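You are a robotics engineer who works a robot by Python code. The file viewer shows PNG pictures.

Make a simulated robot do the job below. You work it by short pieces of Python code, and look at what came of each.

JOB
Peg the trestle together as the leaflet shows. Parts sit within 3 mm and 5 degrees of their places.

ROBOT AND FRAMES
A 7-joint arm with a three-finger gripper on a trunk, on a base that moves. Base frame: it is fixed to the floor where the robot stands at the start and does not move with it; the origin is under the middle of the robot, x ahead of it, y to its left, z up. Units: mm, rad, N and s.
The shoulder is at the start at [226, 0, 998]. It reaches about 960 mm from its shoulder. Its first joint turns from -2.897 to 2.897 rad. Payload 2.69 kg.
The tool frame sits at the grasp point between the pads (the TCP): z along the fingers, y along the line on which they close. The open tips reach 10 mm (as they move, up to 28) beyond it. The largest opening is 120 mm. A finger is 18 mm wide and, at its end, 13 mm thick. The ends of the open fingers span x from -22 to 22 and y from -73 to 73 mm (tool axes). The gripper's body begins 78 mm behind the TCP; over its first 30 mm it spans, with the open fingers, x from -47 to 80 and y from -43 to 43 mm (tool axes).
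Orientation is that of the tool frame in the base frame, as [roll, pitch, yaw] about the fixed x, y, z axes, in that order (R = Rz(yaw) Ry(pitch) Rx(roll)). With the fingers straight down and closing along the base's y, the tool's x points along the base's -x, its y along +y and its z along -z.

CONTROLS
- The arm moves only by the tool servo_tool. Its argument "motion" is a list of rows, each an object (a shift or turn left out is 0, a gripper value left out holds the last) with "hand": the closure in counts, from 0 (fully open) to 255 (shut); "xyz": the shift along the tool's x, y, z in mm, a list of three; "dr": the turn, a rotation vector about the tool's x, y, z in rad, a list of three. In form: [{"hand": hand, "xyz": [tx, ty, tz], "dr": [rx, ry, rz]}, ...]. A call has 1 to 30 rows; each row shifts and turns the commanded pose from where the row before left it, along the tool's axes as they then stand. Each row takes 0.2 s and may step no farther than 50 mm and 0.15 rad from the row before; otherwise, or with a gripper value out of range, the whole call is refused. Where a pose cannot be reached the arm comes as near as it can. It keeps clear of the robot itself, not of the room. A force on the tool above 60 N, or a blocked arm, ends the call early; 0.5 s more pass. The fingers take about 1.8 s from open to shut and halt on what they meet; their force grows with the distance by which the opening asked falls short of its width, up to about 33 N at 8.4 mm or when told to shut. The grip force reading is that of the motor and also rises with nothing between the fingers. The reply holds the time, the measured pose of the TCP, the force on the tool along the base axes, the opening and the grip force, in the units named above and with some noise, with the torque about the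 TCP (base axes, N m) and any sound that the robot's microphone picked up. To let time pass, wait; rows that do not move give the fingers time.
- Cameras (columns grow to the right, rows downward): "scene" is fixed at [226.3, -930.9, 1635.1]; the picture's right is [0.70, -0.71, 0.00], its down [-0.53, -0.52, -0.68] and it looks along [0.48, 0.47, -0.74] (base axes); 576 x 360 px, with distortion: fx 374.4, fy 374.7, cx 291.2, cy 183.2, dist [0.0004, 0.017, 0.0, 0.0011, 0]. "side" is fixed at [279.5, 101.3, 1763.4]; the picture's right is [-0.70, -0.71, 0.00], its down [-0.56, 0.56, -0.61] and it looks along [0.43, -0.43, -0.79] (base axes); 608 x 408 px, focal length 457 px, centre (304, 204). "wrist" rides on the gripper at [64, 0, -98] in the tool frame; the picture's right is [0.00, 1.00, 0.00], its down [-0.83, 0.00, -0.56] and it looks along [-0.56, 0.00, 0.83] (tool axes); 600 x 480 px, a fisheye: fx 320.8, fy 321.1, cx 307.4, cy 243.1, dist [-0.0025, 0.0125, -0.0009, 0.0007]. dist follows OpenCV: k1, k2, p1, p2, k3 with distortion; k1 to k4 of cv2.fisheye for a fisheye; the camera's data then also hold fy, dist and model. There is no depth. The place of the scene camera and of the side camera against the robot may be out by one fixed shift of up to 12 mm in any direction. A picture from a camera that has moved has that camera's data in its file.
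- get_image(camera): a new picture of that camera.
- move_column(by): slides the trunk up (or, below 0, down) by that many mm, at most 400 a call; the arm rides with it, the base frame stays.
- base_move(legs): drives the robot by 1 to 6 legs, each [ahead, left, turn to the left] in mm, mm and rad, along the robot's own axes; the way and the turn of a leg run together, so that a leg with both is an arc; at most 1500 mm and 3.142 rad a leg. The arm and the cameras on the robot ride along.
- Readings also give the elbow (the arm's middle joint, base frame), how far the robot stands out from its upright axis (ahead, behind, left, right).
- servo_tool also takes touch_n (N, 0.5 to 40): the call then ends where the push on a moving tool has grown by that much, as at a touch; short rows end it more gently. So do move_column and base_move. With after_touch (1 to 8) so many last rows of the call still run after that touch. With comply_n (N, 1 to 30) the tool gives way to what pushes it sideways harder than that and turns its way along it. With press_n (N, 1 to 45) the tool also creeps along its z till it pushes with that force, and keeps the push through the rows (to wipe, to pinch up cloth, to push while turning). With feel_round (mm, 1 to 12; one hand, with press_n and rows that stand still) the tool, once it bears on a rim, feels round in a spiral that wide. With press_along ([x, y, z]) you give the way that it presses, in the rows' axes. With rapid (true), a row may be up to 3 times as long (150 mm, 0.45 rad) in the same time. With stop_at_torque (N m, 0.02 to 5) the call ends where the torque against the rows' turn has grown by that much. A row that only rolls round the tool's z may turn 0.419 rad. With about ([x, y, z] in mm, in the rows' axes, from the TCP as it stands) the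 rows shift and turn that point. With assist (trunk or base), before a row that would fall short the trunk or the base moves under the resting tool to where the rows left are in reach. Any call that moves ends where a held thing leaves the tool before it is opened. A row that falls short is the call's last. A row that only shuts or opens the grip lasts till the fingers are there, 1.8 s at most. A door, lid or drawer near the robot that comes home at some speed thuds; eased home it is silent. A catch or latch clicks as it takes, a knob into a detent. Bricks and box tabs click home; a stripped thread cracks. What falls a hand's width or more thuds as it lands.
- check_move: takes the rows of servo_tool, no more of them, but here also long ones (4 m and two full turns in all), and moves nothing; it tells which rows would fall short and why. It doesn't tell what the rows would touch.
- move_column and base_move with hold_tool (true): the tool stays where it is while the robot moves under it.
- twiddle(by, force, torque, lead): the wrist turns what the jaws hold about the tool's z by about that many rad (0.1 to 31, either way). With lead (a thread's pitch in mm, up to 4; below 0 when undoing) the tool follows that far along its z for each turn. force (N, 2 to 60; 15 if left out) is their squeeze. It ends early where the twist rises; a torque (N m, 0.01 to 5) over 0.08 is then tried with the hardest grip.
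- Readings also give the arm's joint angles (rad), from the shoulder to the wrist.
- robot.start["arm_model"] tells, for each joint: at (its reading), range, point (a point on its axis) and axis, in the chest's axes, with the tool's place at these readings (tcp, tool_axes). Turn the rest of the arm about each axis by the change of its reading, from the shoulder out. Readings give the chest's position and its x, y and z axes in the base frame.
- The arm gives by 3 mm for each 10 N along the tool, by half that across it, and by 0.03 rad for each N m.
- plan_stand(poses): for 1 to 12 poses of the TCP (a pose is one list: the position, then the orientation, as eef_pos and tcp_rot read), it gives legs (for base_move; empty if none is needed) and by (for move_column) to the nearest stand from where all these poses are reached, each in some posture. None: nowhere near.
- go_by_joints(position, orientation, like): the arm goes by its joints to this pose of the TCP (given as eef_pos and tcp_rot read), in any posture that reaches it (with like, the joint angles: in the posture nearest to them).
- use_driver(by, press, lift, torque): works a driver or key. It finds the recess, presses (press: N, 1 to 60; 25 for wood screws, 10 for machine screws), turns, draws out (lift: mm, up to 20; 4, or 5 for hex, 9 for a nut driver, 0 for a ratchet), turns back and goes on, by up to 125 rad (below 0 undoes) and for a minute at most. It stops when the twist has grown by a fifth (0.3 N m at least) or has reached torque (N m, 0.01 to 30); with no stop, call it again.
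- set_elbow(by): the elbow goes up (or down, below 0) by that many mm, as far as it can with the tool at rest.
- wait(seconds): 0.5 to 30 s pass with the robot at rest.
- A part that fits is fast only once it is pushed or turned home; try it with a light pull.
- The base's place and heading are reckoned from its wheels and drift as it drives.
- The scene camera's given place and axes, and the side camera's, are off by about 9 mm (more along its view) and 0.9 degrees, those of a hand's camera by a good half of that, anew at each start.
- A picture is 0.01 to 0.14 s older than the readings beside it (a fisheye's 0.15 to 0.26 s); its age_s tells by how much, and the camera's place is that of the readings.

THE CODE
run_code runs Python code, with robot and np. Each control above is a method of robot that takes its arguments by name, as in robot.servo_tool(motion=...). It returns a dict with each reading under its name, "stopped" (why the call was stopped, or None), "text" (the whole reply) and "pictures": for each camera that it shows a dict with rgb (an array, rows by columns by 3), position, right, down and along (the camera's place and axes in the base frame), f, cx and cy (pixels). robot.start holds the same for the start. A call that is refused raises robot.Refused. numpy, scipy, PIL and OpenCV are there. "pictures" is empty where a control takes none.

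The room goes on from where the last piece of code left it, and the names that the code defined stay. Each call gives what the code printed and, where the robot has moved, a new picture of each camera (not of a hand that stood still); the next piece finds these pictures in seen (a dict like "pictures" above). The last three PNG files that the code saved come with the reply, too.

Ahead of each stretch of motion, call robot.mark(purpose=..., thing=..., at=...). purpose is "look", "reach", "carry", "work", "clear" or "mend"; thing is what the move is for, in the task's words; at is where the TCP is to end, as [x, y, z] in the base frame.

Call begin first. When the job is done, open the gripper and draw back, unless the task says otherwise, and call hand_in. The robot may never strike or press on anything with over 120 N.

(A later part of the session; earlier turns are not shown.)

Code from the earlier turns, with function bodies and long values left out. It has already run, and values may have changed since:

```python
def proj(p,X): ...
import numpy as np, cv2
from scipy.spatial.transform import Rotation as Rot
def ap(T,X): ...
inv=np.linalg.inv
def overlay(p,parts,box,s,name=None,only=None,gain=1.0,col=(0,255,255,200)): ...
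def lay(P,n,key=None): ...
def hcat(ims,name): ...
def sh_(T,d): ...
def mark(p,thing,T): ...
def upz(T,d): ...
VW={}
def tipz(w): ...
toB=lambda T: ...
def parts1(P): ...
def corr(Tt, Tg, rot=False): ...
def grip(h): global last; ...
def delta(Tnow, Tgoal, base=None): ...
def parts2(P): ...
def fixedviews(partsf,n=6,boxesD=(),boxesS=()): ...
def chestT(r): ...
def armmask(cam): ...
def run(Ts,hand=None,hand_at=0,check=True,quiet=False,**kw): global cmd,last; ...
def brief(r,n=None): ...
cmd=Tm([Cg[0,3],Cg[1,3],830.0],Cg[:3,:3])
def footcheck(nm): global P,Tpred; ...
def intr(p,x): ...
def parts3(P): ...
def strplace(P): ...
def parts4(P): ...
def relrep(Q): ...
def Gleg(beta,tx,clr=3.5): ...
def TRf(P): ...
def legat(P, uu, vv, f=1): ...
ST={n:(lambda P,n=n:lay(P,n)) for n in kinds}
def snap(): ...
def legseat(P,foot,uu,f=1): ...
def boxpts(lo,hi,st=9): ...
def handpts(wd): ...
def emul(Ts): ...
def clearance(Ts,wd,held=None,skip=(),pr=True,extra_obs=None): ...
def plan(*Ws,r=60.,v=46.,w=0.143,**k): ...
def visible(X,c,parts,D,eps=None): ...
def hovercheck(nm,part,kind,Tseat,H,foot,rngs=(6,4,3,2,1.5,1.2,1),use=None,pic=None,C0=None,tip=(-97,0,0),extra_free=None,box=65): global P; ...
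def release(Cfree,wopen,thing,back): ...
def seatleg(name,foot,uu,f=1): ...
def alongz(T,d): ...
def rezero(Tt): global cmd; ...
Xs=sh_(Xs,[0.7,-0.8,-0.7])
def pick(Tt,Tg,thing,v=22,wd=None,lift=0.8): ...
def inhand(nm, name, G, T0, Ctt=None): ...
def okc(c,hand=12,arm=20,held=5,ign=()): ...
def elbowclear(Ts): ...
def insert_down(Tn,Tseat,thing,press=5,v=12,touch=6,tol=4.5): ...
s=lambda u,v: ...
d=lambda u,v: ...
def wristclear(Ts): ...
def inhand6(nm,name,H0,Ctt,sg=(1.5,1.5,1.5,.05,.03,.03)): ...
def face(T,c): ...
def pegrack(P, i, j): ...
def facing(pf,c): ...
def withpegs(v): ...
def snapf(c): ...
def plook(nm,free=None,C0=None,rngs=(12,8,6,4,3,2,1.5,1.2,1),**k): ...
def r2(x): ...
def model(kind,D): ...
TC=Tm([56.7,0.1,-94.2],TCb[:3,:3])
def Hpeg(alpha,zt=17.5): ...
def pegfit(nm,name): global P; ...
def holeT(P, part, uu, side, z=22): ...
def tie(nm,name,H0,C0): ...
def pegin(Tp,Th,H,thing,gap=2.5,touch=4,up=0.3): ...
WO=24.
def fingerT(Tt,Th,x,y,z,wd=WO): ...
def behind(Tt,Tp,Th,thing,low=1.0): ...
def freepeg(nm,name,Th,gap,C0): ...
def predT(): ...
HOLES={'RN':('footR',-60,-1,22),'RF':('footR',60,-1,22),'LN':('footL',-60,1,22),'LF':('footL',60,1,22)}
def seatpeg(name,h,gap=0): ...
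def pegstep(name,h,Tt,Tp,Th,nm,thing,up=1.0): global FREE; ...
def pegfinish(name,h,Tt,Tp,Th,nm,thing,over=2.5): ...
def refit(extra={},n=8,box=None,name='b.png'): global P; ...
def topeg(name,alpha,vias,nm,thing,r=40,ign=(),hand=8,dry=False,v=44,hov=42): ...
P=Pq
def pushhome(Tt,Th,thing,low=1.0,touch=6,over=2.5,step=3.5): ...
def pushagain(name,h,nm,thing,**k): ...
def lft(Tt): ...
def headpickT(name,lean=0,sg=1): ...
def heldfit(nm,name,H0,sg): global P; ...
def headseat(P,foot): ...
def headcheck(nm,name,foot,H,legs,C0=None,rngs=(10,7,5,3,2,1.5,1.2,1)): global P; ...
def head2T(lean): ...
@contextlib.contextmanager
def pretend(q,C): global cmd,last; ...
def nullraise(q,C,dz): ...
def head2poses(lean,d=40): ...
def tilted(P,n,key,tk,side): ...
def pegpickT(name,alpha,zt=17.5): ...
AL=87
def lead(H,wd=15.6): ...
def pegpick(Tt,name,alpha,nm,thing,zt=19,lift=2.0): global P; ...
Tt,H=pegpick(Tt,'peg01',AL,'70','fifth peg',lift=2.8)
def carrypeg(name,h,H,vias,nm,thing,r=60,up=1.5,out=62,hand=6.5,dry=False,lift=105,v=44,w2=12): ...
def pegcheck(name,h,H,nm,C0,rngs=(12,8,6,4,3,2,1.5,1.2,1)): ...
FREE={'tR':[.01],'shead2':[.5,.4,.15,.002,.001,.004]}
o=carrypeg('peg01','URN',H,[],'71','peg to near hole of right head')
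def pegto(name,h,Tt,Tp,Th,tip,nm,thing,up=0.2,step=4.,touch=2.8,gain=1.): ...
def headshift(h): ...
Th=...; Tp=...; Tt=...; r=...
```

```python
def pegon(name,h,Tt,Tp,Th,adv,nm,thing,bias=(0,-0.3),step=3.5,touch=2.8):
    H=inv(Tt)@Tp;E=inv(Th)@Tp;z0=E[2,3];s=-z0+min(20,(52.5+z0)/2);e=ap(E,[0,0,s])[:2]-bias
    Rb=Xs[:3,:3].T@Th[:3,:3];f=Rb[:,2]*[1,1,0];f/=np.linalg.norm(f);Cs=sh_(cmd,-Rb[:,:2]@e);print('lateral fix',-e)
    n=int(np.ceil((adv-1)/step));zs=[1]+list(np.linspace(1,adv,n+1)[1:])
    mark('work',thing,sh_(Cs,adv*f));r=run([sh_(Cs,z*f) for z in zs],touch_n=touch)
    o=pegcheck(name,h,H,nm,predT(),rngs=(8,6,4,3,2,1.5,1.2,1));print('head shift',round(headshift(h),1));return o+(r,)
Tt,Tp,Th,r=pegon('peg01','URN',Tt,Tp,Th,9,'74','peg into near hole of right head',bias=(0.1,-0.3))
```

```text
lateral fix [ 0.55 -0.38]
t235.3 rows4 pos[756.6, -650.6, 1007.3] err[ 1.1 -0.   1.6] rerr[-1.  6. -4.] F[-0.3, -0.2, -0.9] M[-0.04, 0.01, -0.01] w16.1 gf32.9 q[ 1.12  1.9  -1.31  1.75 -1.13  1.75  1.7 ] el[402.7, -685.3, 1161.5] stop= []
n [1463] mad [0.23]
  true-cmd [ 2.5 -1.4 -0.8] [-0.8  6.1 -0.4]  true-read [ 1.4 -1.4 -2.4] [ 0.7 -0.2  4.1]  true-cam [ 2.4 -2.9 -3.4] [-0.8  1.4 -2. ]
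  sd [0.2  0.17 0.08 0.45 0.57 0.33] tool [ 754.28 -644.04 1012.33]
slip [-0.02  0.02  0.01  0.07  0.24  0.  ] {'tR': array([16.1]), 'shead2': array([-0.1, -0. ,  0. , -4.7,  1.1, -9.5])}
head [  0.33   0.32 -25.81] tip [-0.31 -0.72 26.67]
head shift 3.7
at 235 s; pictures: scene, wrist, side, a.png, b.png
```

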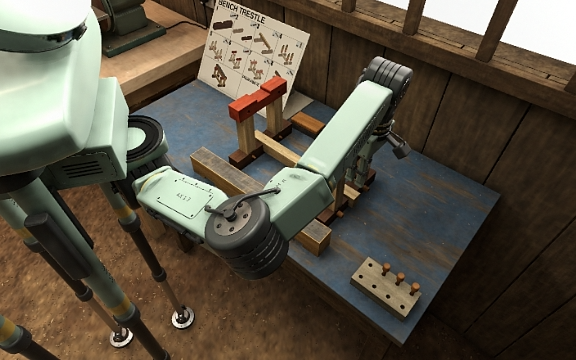

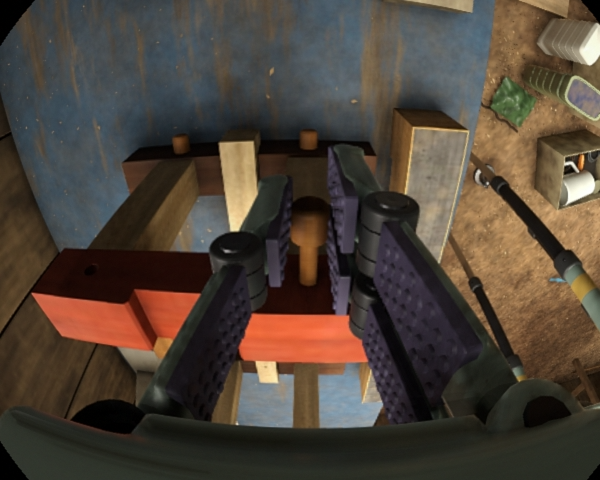

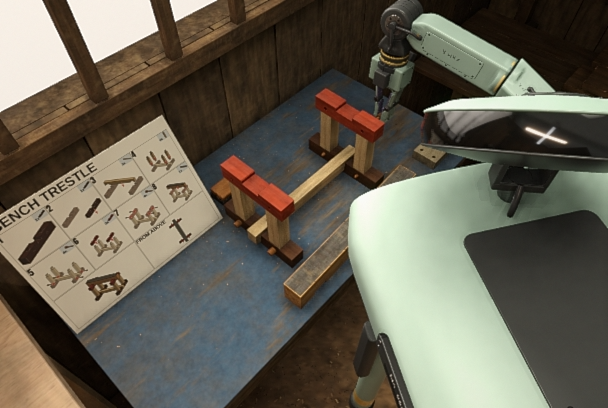

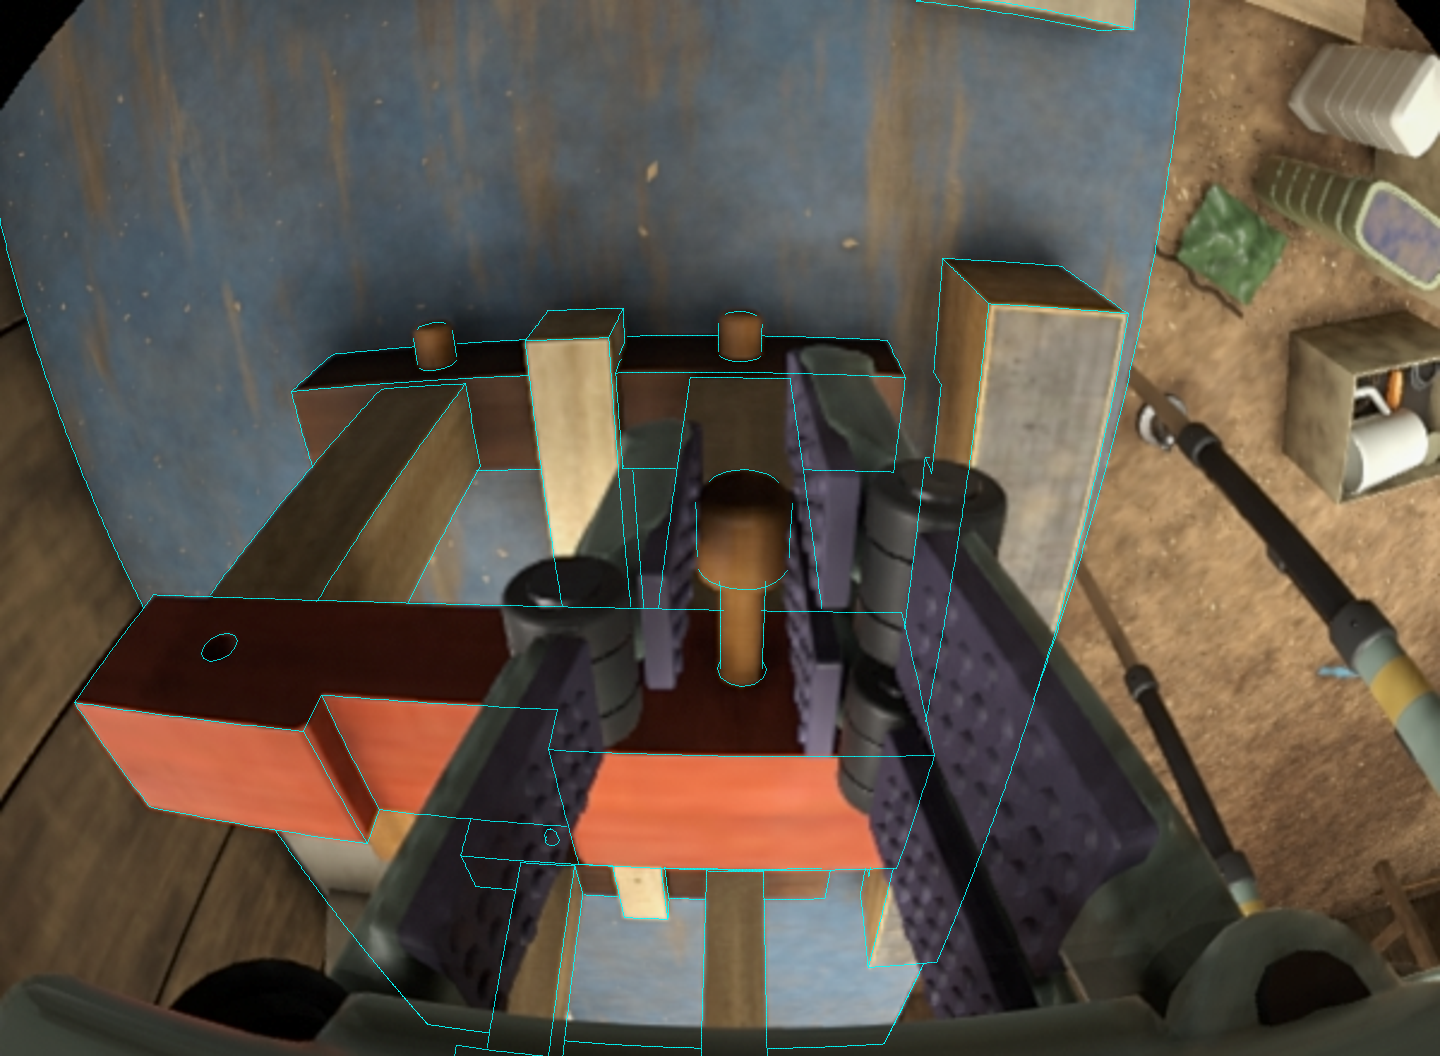

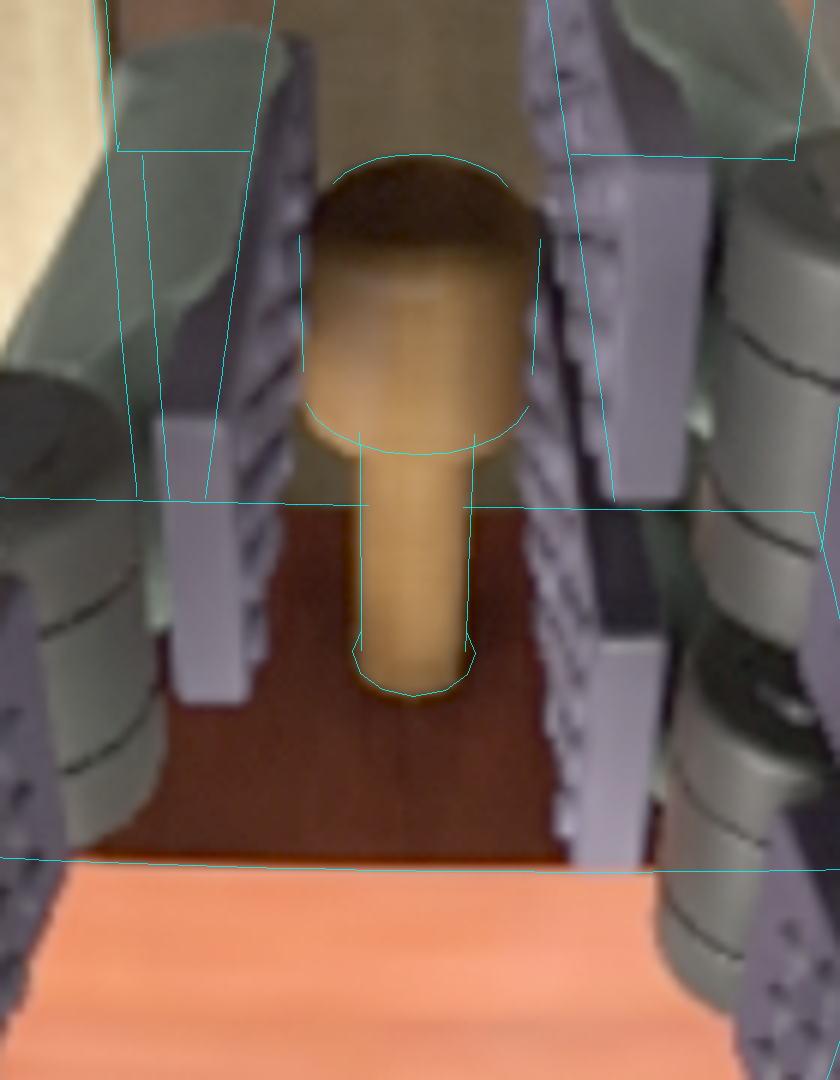

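```python
Tt,Tp,Th,r=pegon('peg01','URN',Tt,Tp,Th,9,'75','peg into near hole of right head',bias=(0.,0.25))
if not r['stopped'] and headshift('URN')<5:
    adv=-(inv(Th)@Tp)[2,3]-lead(inv(Tt)@Tp)[0]-2
    Tt,Tp,Th,r=pegon('peg01','URN',Tt,Tp,Th,adv,'76','peg into near hole of right head',bias=(0.,0.25))
```

```text
lateral fix [0.15 0.71]
t236.6 rows4 pos[756.8, -642.5, 1005.5] err[ 1.3 -0.9  0.5] rerr[ 1.  5. -4.] F[-0.5, 0.5, -0.7] M[-0.02, -0.02, 0.03] w16.1 gf32.7 q[ 1.12  1.91 -1.31  1.77 -1.12  1.74  1.72] el[407.8, -681.1, 1163.2] stop= []
n [1477] mad [0.23]
  true-cmd [ 2.5 -1.8 -0.7] [ 0.   8.1 -1.4]  true-read [ 1.2 -1.  -1.1] [-0.5  2.8  2.1]  true-cam [ 1.6 -3.5 -3.6] [-2.3  3.3 -2.6]
  sd [0.18 0.16 0.08 0.44 0.52 0.32] tool [ 754.19 -635.51 1011.78]
slip [-0.09 -0.01  0.01 -0.    4.79  0.  ] {'tR': array([5.9]), 'shead2': array([ 0.1, -0.4, -0.2, -1.6,  1.2, -4. ])}
head [ -0.1   -0.19 -14.57] tip [-0.14 -0.58 37.92]
head shift 1.0
lateral fix [0.12 0.69]
t237.5 rows3 pos[756.6, -638.0, 1006.4] err[ 1.  -1.   2.1] rerr[ 1.  5. -4.] F[-1.5, -0.6, 0.0] M[-0.01, 0.01, 0.03] w16.1 gf32.9 q[ 1.12  1.91 -1.31  1.78 -1.12  1.74  1.73] el[406.6, -684.2, 1167.2] stop= []
n [1540] mad [0.22]
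  true-cmd [ 2.3 -1.2 -0.4] [ 1.5  7.6 -1.5]  true-read [ 1.3 -0.2 -2.4] [1.  2.3 2. ]  true-cam [ 1.6 -0.6 -3.3] [ 0.3  4.7 -3.1]
  sd [0.16 0.16 0.08 0.45 0.49 0.31] tool [ 753.98 -630.22 1011.38]
slip [ 0.   -0.01 -0.   -0.02  3.03  0.  ] {'tR': array([6.5]), 'shead2': array([-0. , -0.6, -0.2, -0.7,  1. , -3.3])}
head [-0.    0.04 -9.05] tip [ 0.16 -0.41 43.45]
head shift 0.8
at 238 s; pictures: scene, wrist, side, a.png, b.png
```

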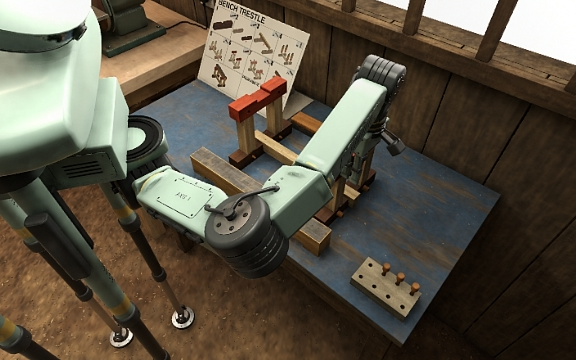

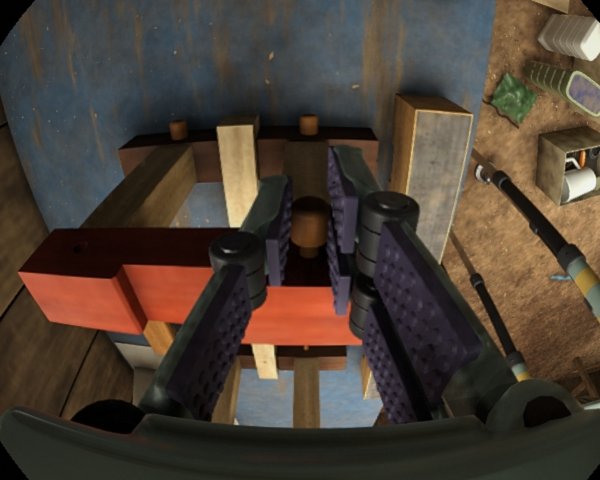

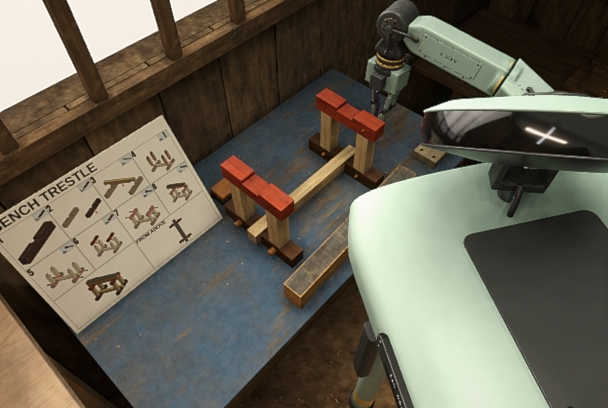

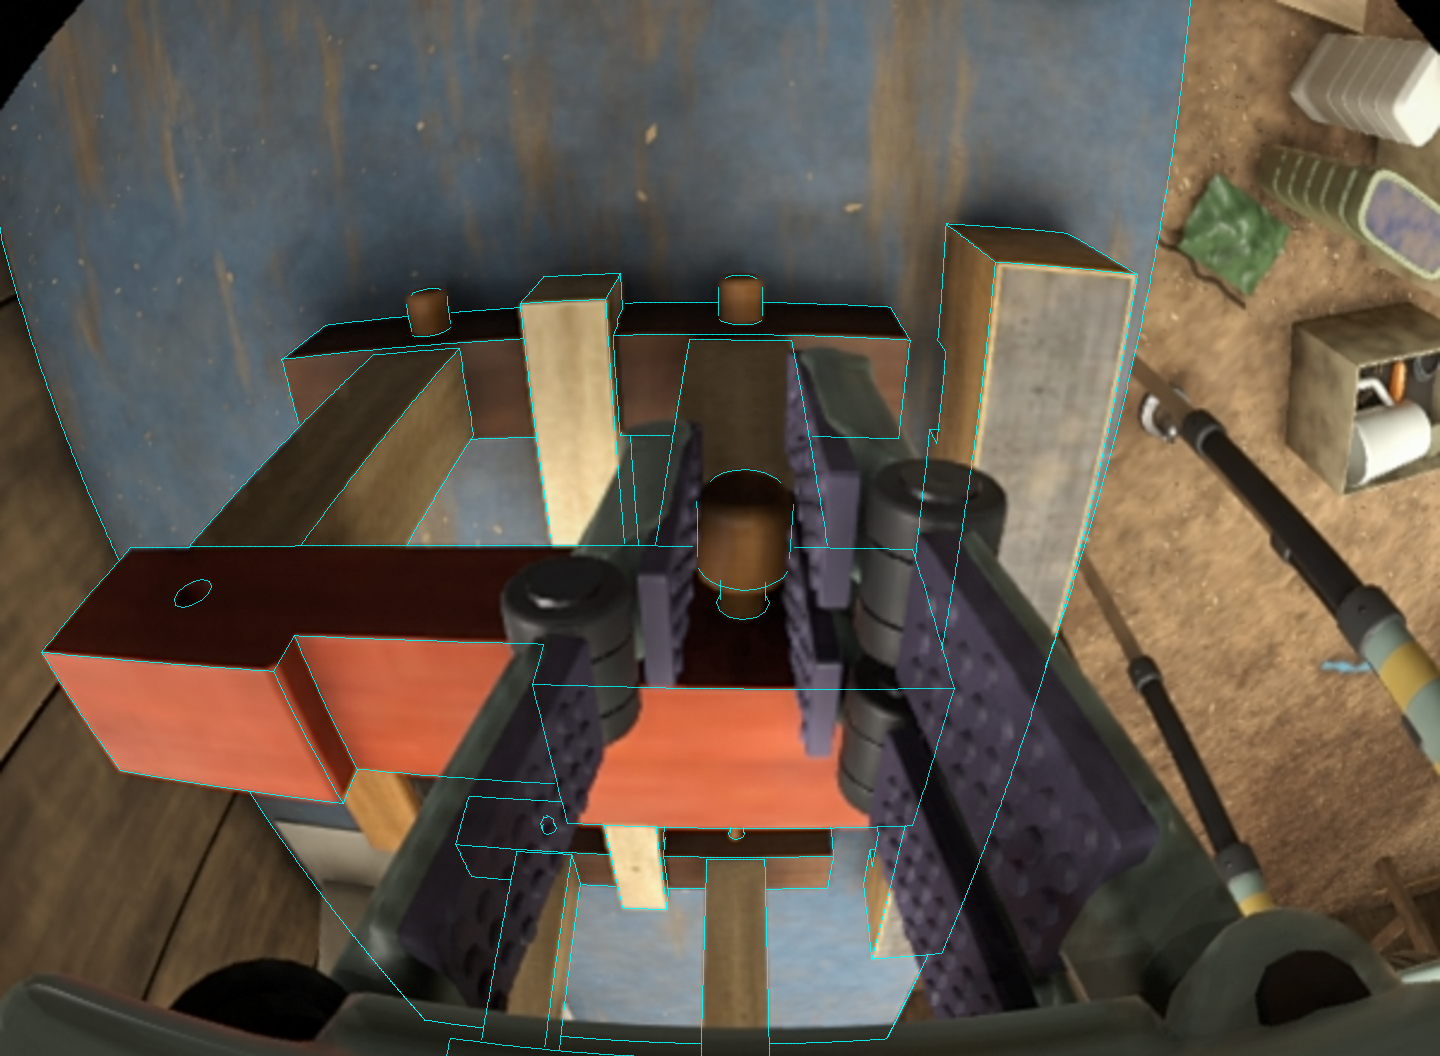

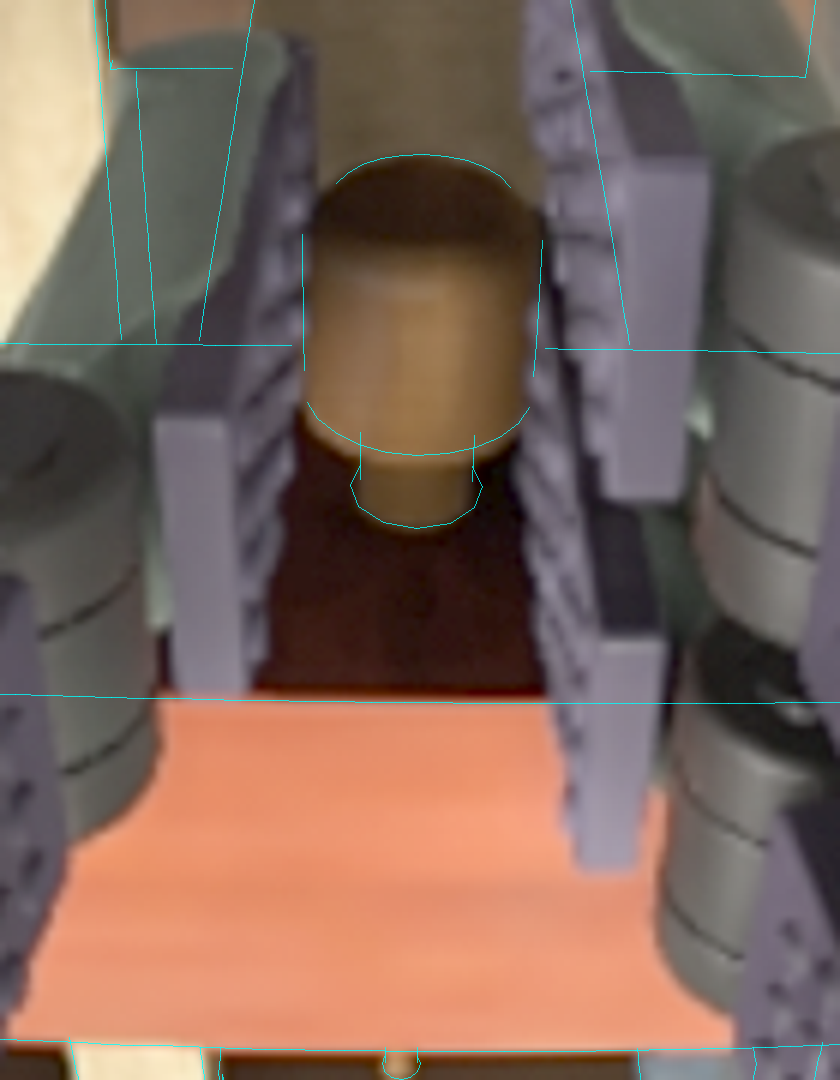

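```python
def pegfinishU(name,h,Tt,Tp,Th,nm,thing,over=1.5,low=6.5):
    gap=-(inv(Th)@Tp)[2,3];behind(Tt,Tp,Th,'head of '+thing,low=low)
    key=seatpeg(name,h,gap);P[key][1]=.3;fr={key:[.3,.3,2,.005,.005,0]};fr.update(FREE)
    Tt=plook(nm+'a',C0=predT(),free=fr,rngs=(8,6,4,3,2,1.5,1.2,1),draw=False);Th=holeT(P,*HOLES[h])
    c=ap(inv(Th)@Tt,[-22,WO/2+6,tipz(WO)]);print('peg',P[key][:3],'corner',c,'head shift',round(headshift(h),1))
    if abs(P[key][2]+gap)>4 or abs(c[0])>3.5 or abs(c[1]-low)>3.5 or abs(headshift(h))>2.5:print('CHECK');return None
    Hm,f,r=pushhome(Tt,Th,thing+' home',over=over,low=low,touch=3,step=3)
    P[key]=np.array([0,.3,0,0,0,0.]);fr=dict(FREE)
    Tt=plook(nm+'b',C0=predT(),free=fr,rngs=(6,4,3,2,1.5,1.2,1));Th=holeT(P,*HOLES[h])
    print('corner',ap(inv(Th)@Tt,[-22,WO/2+6,tipz(WO)]),'head shift',round(headshift(h),1))
    v=VW[nm+'b'];overlay(v['cam'](P),v['parts'](P),(270,190,410,370),6,'b.png',gain=1.8)
    return Tt,f,r
o=pegfinishU('peg01','URN',Tt,Tp,Th,'77','peg in near hole of right head')
if o:Tt,f,r=o
```

```text
t238.1 rowsNone pos[756.9, -637.6, 1006.5] err[ 1.3 -0.6  2.2] rerr[ 1.  5. -4.] F[0.4, -0.1, -0.6] M[0.0, -0.03, -0.01] w23.7 gf0.0 q[ 1.12  1.91 -1.31  1.78 -1.12  1.74  1.73] el[406.6, -684.2, 1167.2] stop= ['mean force: [0.29, 0.15, -0.21]']
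t239.4 rows5 pos[775.9, -666.2, 1007.3] err[ 2.  -2.1  1.7] rerr[ 1.  5. -4.] F[-0.1, 0.7, 0.0] M[0.0, -0.02, -0.01] w23.7 gf0.1 q[ 1.06  1.91 -1.34  1.66 -1.15  1.76  1.66] el[423.2, -683.0, 1162.9] stop= []
n [1384] mad [0.23]
  true-cmd [ 1.  -0.3 -0.5] [ 1.8 10.6  0.3]  true-read [-1.   1.8 -2.2] [1.3 5.3 3.9]  true-cam [ 1.   0.5 -3.4] [-1.1  5.1 -1.1]
  sd [0.18 0.16 0.08 0.45 0.52 0.33] tool [ 771.43 -656.16 1012.48]
peg [ 0.53  0.33 -8.33] corner [ -1.78   6.64 -27.68] head shift 0.8
t241.1 rows7 pos[776.9, -650.0, 1007.4] err[ 1.5 -0.2  1.8] rerr[ 1.  5. -4.] F[0.1, 0.5, 0.0] M[-0.03, 0.04, 0.02] w23.7 gf0.0 q[ 1.06  1.91 -1.34  1.7  -1.14  1.75  1.7 ] el[424.1, -681.9, 1168.0] stop= []
cmd beyond home 1.5
n [1442] mad [0.25]
  true-cmd [ 2.9 -1.8 -0.7] [-0.6  7.7 -0.6]  true-read [ 1.4 -1.6 -2.5] [-1.1  2.4  3. ]  true-cam [ 3.1 -1.8 -2.5] [-1.8  2.7 -0.1]
  sd [0.17 0.16 0.08 0.43 0.5  0.31] tool [ 774.58 -643.37 1012.29]
corner [  2.16   7.2  -16.19] head shift 2.0
at 241 s; pictures: scene, wrist, side, a.png, b.png
```

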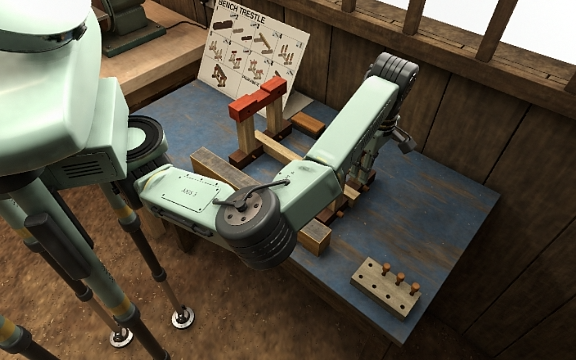

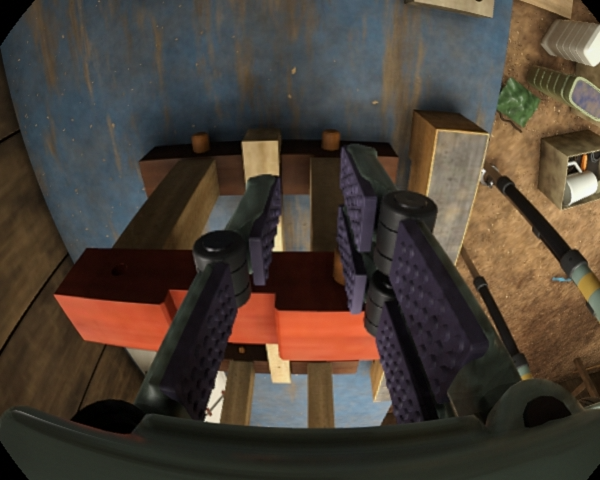

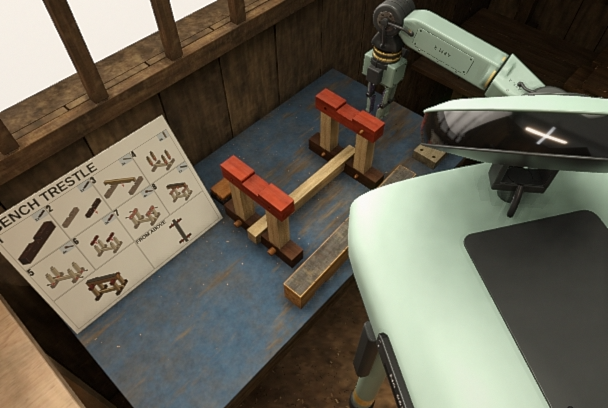

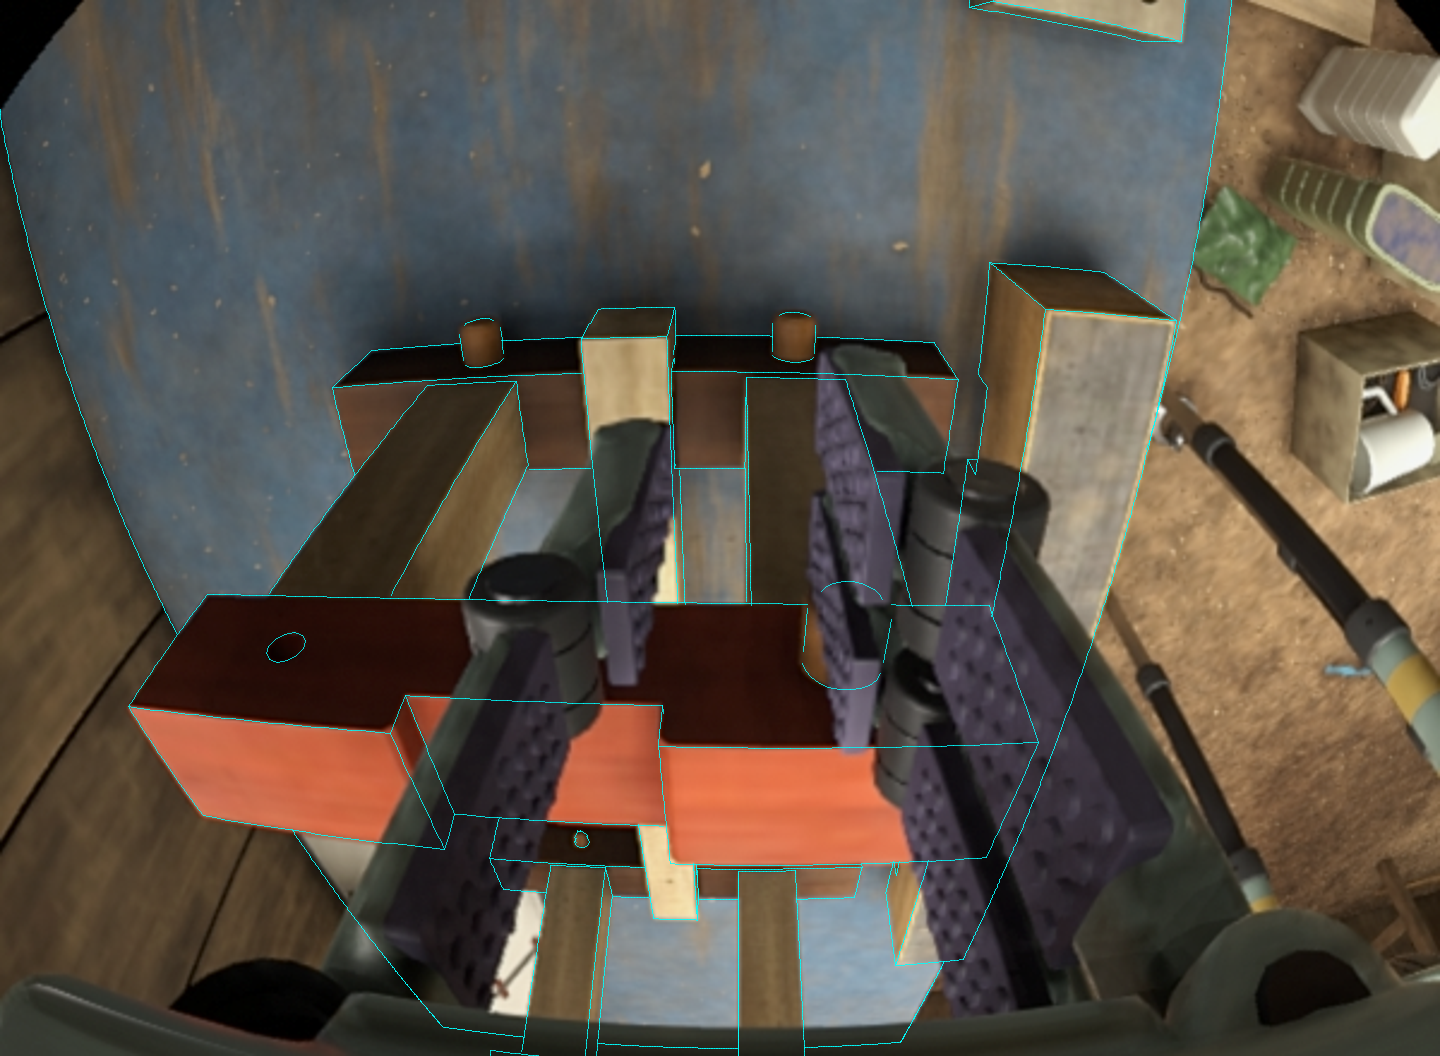

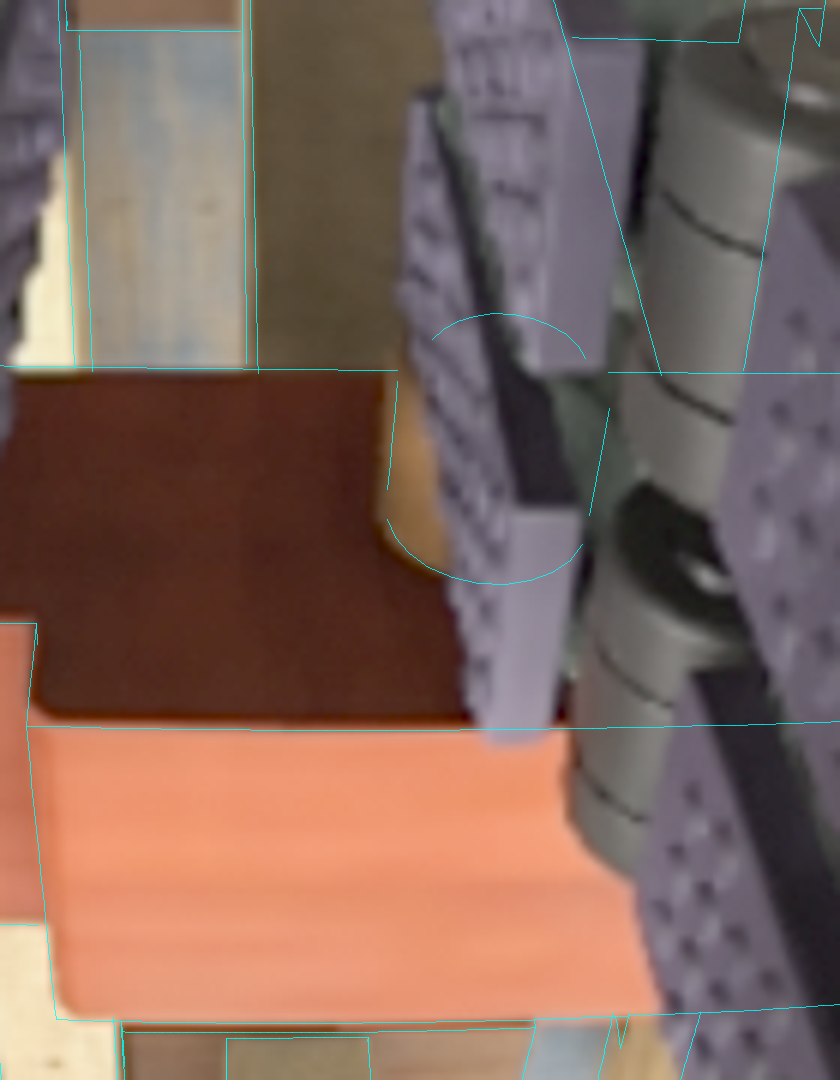

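```python
def settle():
    P['tR'][0]=0;P['tLf'][0]=0
    for k in('shead1','shead2'):P[k][:]=0
def pegzoom(name,nm=None):
    fS,fD=refit.f;ims=[]
    for v in ([VW[nm]] if nm else [])+[fS,fD]:
        cam=v['cam'](P);u=proj(cam,ap(ST[name](P)[1],[0,0,18]))[0].astype(int);b=22 if v is fS or v is fD else 45
        if not(b<u[0]<cam['rgb'].shape[1]-b and b<u[1]<cam['rgb'].shape[0]-b):continue
        ims.append(overlay(cam,facing(snap(),cam['position'])(P),(u[0]-b,u[1]-b,u[0]+b,u[1]+b),240/b,gain=1.5))
    hcat(ims,'c.png')
settle();FREE={}
Tt=topeg('peg11',AL,[sh_(cmd,-32*f)],'78','sixth peg',ign=('hand-peg01',),r=40)
if Tt is not None:
    refit({'shead1':[1,1,.3,.003,.003,.01],'shead2':[1,1,.3,.003,.003,.01],'qpeg01':[.01,.01,3,0,0,0]});pegzoom('peg01','78')
```

```text
rows 18 {'hand-peg01': (4.0, 0), 'hand-head2': (19.0, 0), 'hand-rack': (21.3, 17), 'hand-leg4': (24.1, 0)} lim [0.82 0.26 1.18 0.28 1.1  0.26 1.34] qend [ 1.99  0.75 -1.32  1.84 -1.06  1.07 -1.12]
(271, 'head2', array([ 418., -680., 1170.])) {'wall': (320, 0), 'sill': (316, 0), 'leaflet': (503, 0), 'prop': (502, 0)}
t245.4 rows18 pos[624.7, -805.0, 874.9] err[1.6 1.1 3. ] rerr[-1.  0. -1.] F[-0.4, 0.0, -0.6] M[-0.02, -0.04, 0.02] w23.7 gf0.0 q[ 1.99  0.73 -1.3   1.84 -1.09  1.09 -1.1 ] el[220.8, -510.1, 774.0] stop= []
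n [1378] mad [0.23]
  true-cmd [ 1.  -0.1  1.3] [ 3.1 10.8 -3.6]  true-read [-0.6 -1.2 -1.7] [ 4.6 10.4 -2.3]  true-cam [ 2.  -0.7 -1.9] [ 8.7  9.8 -0.8]
  sd [0.09 0.07 0.06 0.35 0.35 0.16] tool [ 622.64 -800.12  880.64]
peg offset [-0.14 -0.72  0.05  0.04  3.3   0.  ]
{'footR1': array([ 811.84, -584.21,    2.05]), 'footL1': array([ 799.33, -265.16,    2.33]), 'str2': array([ 805.85, -424.73,   92.14]), 'shead1': array([-0.3 , -0.46,  0.27, -0.  , -0.  ,  0.  ]), 'shead2': array([-0.35,  0.08,  0.22, -0.  , -0.  , -0.  ]), 'qpeg01': array([-0.  ,  0.3 , -1.04,  0.  ,  0.  ,  0.  ])}
at 245 s; pictures: scene, wrist, side, a.png, b.png, c.png
```

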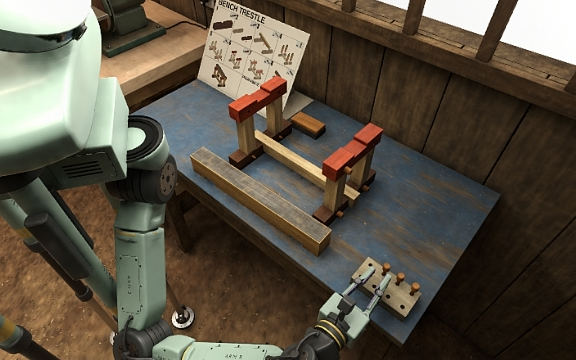

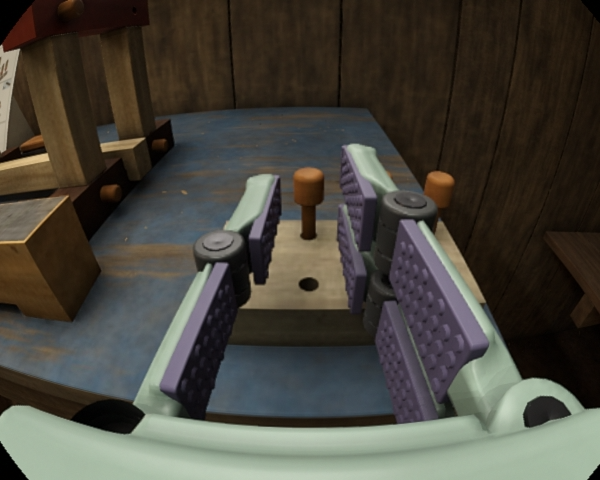

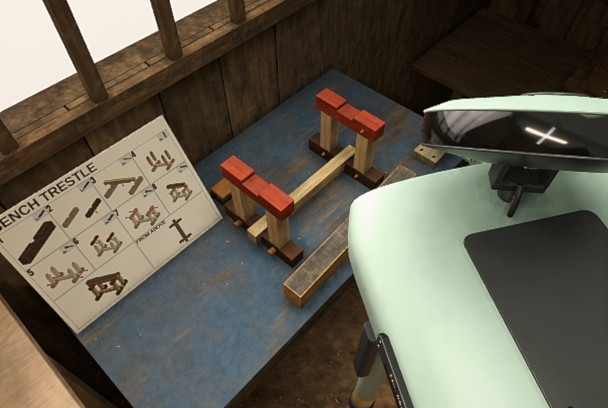

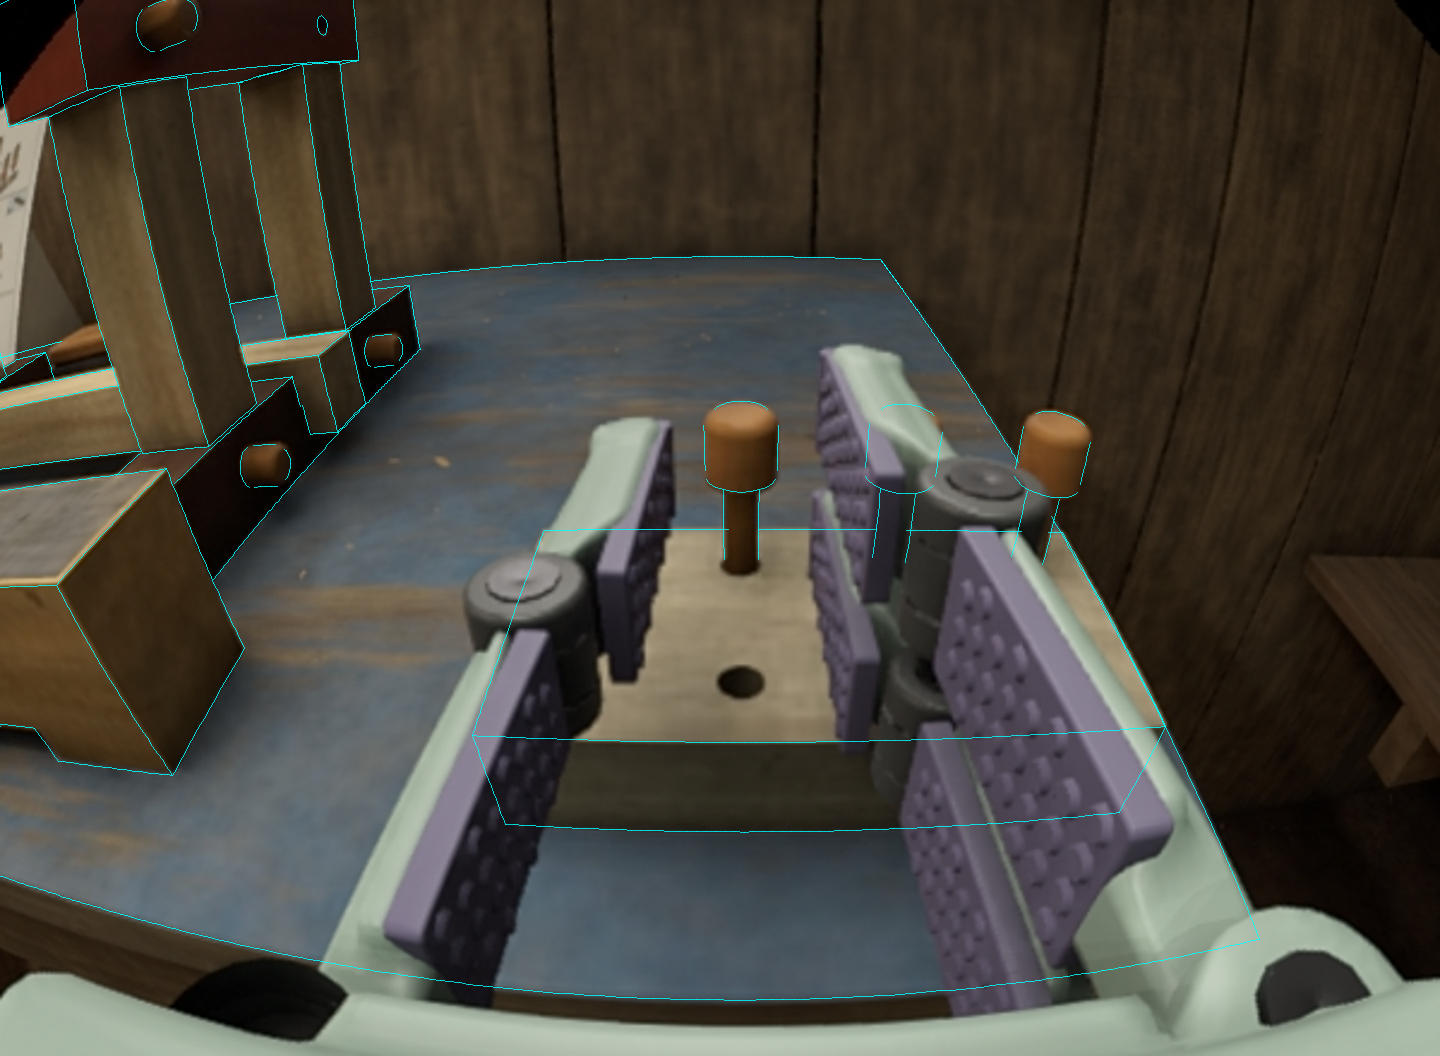

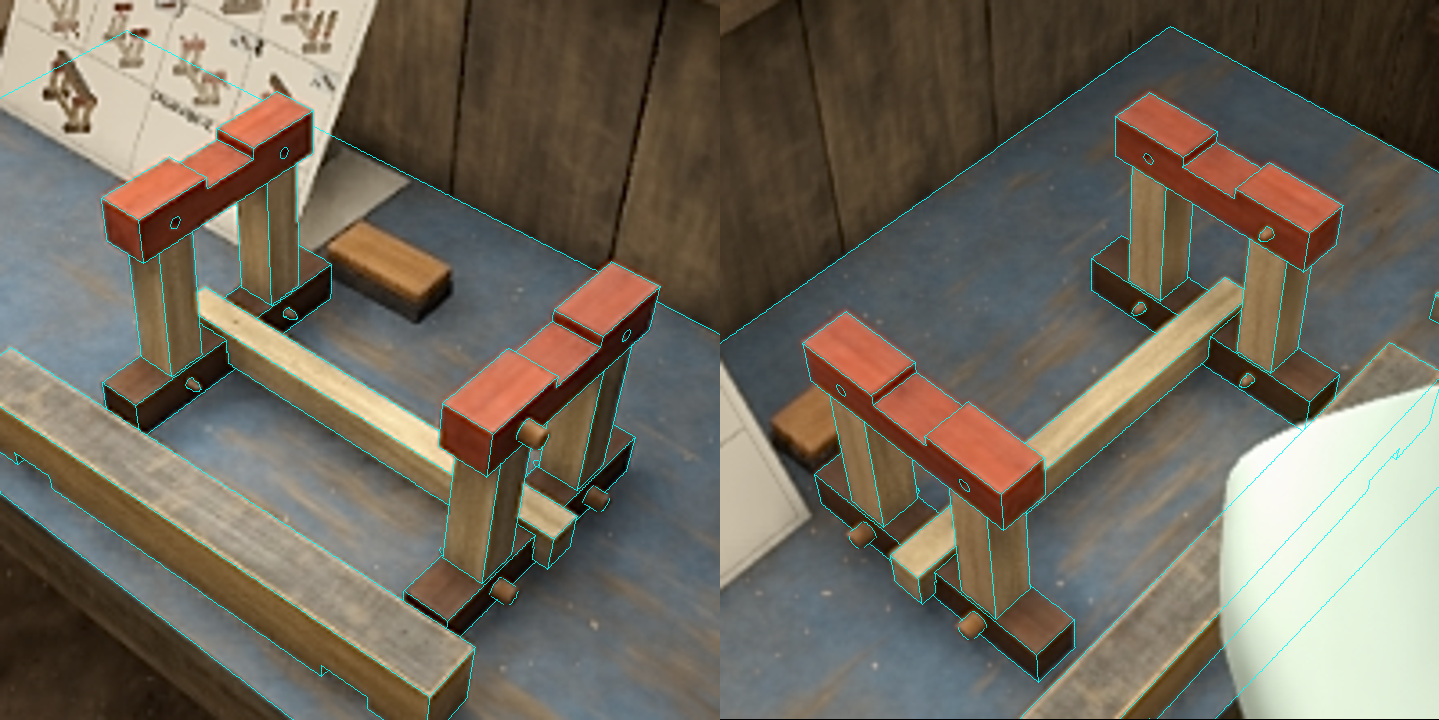

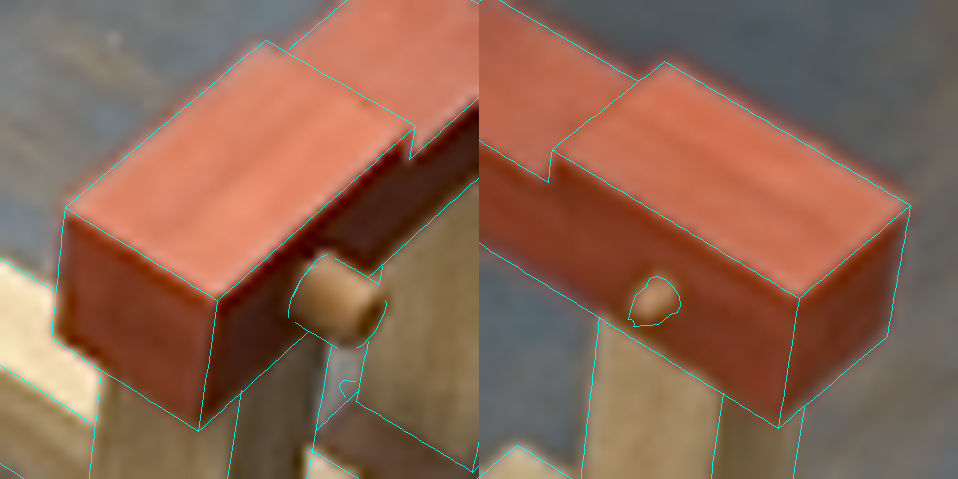

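```python
P['qpeg01'][2]=0;settle()
Tt,H=pegpick(Tt,'peg11',AL,'79','sixth peg',lift=1.8)
FREE={'tR':[.01],'shead2':[.5,.4,.15,.002,.001,.004]}
if H is not None and abs(ap(H,[0,0,-7.5])-[-6,0,19]).max()<2.5:
    o=carrypeg('peg11','URF',H,[],'80','peg to far hole of right head',up=1.0,out=60)
    if o:Tt,Tp,Th=o
```

```text
t247.4 rows5 pos[664.6, -804.8, 870.6] err[1.5 0.1 3.1] rerr[ 1.  4. -2.] F[0.3, -0.3, -0.4] M[0.02, 0.01, 0.0] w23.7 gf0.0 q[ 1.91  0.73 -1.31  1.84 -1.13  1.01 -1.08] el[237.4, -523.4, 778.6] stop= []
n [1335] mad [0.23]
  true-cmd [-0.6 -0.6  0.9] [-1.2  7.  -2.5]  true-read [-2.1 -0.8 -2.2] [-1.8  2.5 -0.3]  true-cam [-0.9 -0.1 -3.1] [ 3.1  2.2 -0.8]
  sd [0.07 0.06 0.05 0.35 0.31 0.16] tool [ 661.08 -798.95  875.81]
before grip [-7.47 -0.35 20.95]
t248.4 rowsNone pos[664.5, -804.9, 870.6] err[1.4 0.  3.1] rerr[ 1.  4. -2.] F[0.7, -0.4, -0.2] M[0.04, 0.0, 0.0] w16.1 gf32.5 q[ 1.91  0.73 -1.31  1.84 -1.13  1.01 -1.08] el[237.4, -523.4, 778.6] stop= ['mean force: [0.15, -0.03, -0.18]']
n [1352] mad [0.21]
  true-cmd [ 1.4 -1.   0.8] [-1.7  6.  -3.6]  true-read [ 0.  -1.  -2.3] [-2.2  1.6 -1.4]  true-cam [ 1.1 -0.3 -3.2] [ 2.6  1.2 -1.6]
  sd [0.08 0.06 0.04 0.33 0.33 0.15] tool [ 663.06 -799.3   875.7 ]
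head centre [-7.42  0.26 19.75] axis [-998.  -20.   61.] lead [  7.4 -99.   10. ]
rows 20 {'held-rack': (-13.7, 0), 'hand-peg21': (7.4, 0), 'held-head2': (13.3, 19), 'held-table': (13.9, 0), 'held-peg21': (20.3, 0), 'held-leg3': (21.9, 19), 'hand-rack': (22.9, 0)} lim [0.96 0.23 1.08 0.41 1.16 0.24 1.48] qend [ 0.75  1.92 -1.48  1.25 -1.2   1.76  1.52]
(177, 'head2', array([ 526., -656., 1171.])) {'wall': (219, 18), 'sill': (223, 19), 'leaflet': (480, 19), 'prop': (480, 19)}
[[681.0, -797.0, 819.0], [681.0, -797.0, 847.0], [683.0, -795.0, 887.0], [691.0, -786.0, 913.0]]
t252.9 rows20 pos[879.6, -688.4, 1007.0] err[ 0.8 -0.6  1.5] rerr[-3.  9. -4.] F[0.6, 0.4, -0.4] M[-0.04, 0.01, 0.01] w16.1 gf32.9 q[ 0.74  1.92 -1.48  1.24 -1.2   1.77  1.52] el[530.9, -657.9, 1164.1] stop= []
n [1159] mad [0.25]
  true-cmd [ 2.  -0.9 -1.1] [-2.   6.5 -0.8]  true-read [ 1.3 -0.3 -2.6] [ 0.9 -2.1  2.7]  true-cam [ 1.1 -0.6 -4.6] [-3.  -0.1 -2.2]
  sd [0.17 0.26 0.12 0.7  0.49 0.37] tool [ 877.69 -678.99 1011.83]
slip [-0.05  0.14  0.03 -1.91  4.63  0.  ] {'tR': array([3.7]), 'shead2': array([-0.5, -0. , -0.1, -0.4, -0.2,  0.5])}
head [  2.25   0.6  -61.69] tip [ 2.56  0.58 -9.19]
at 253 s; pictures: scene, wrist, side, a.png, b.png
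```

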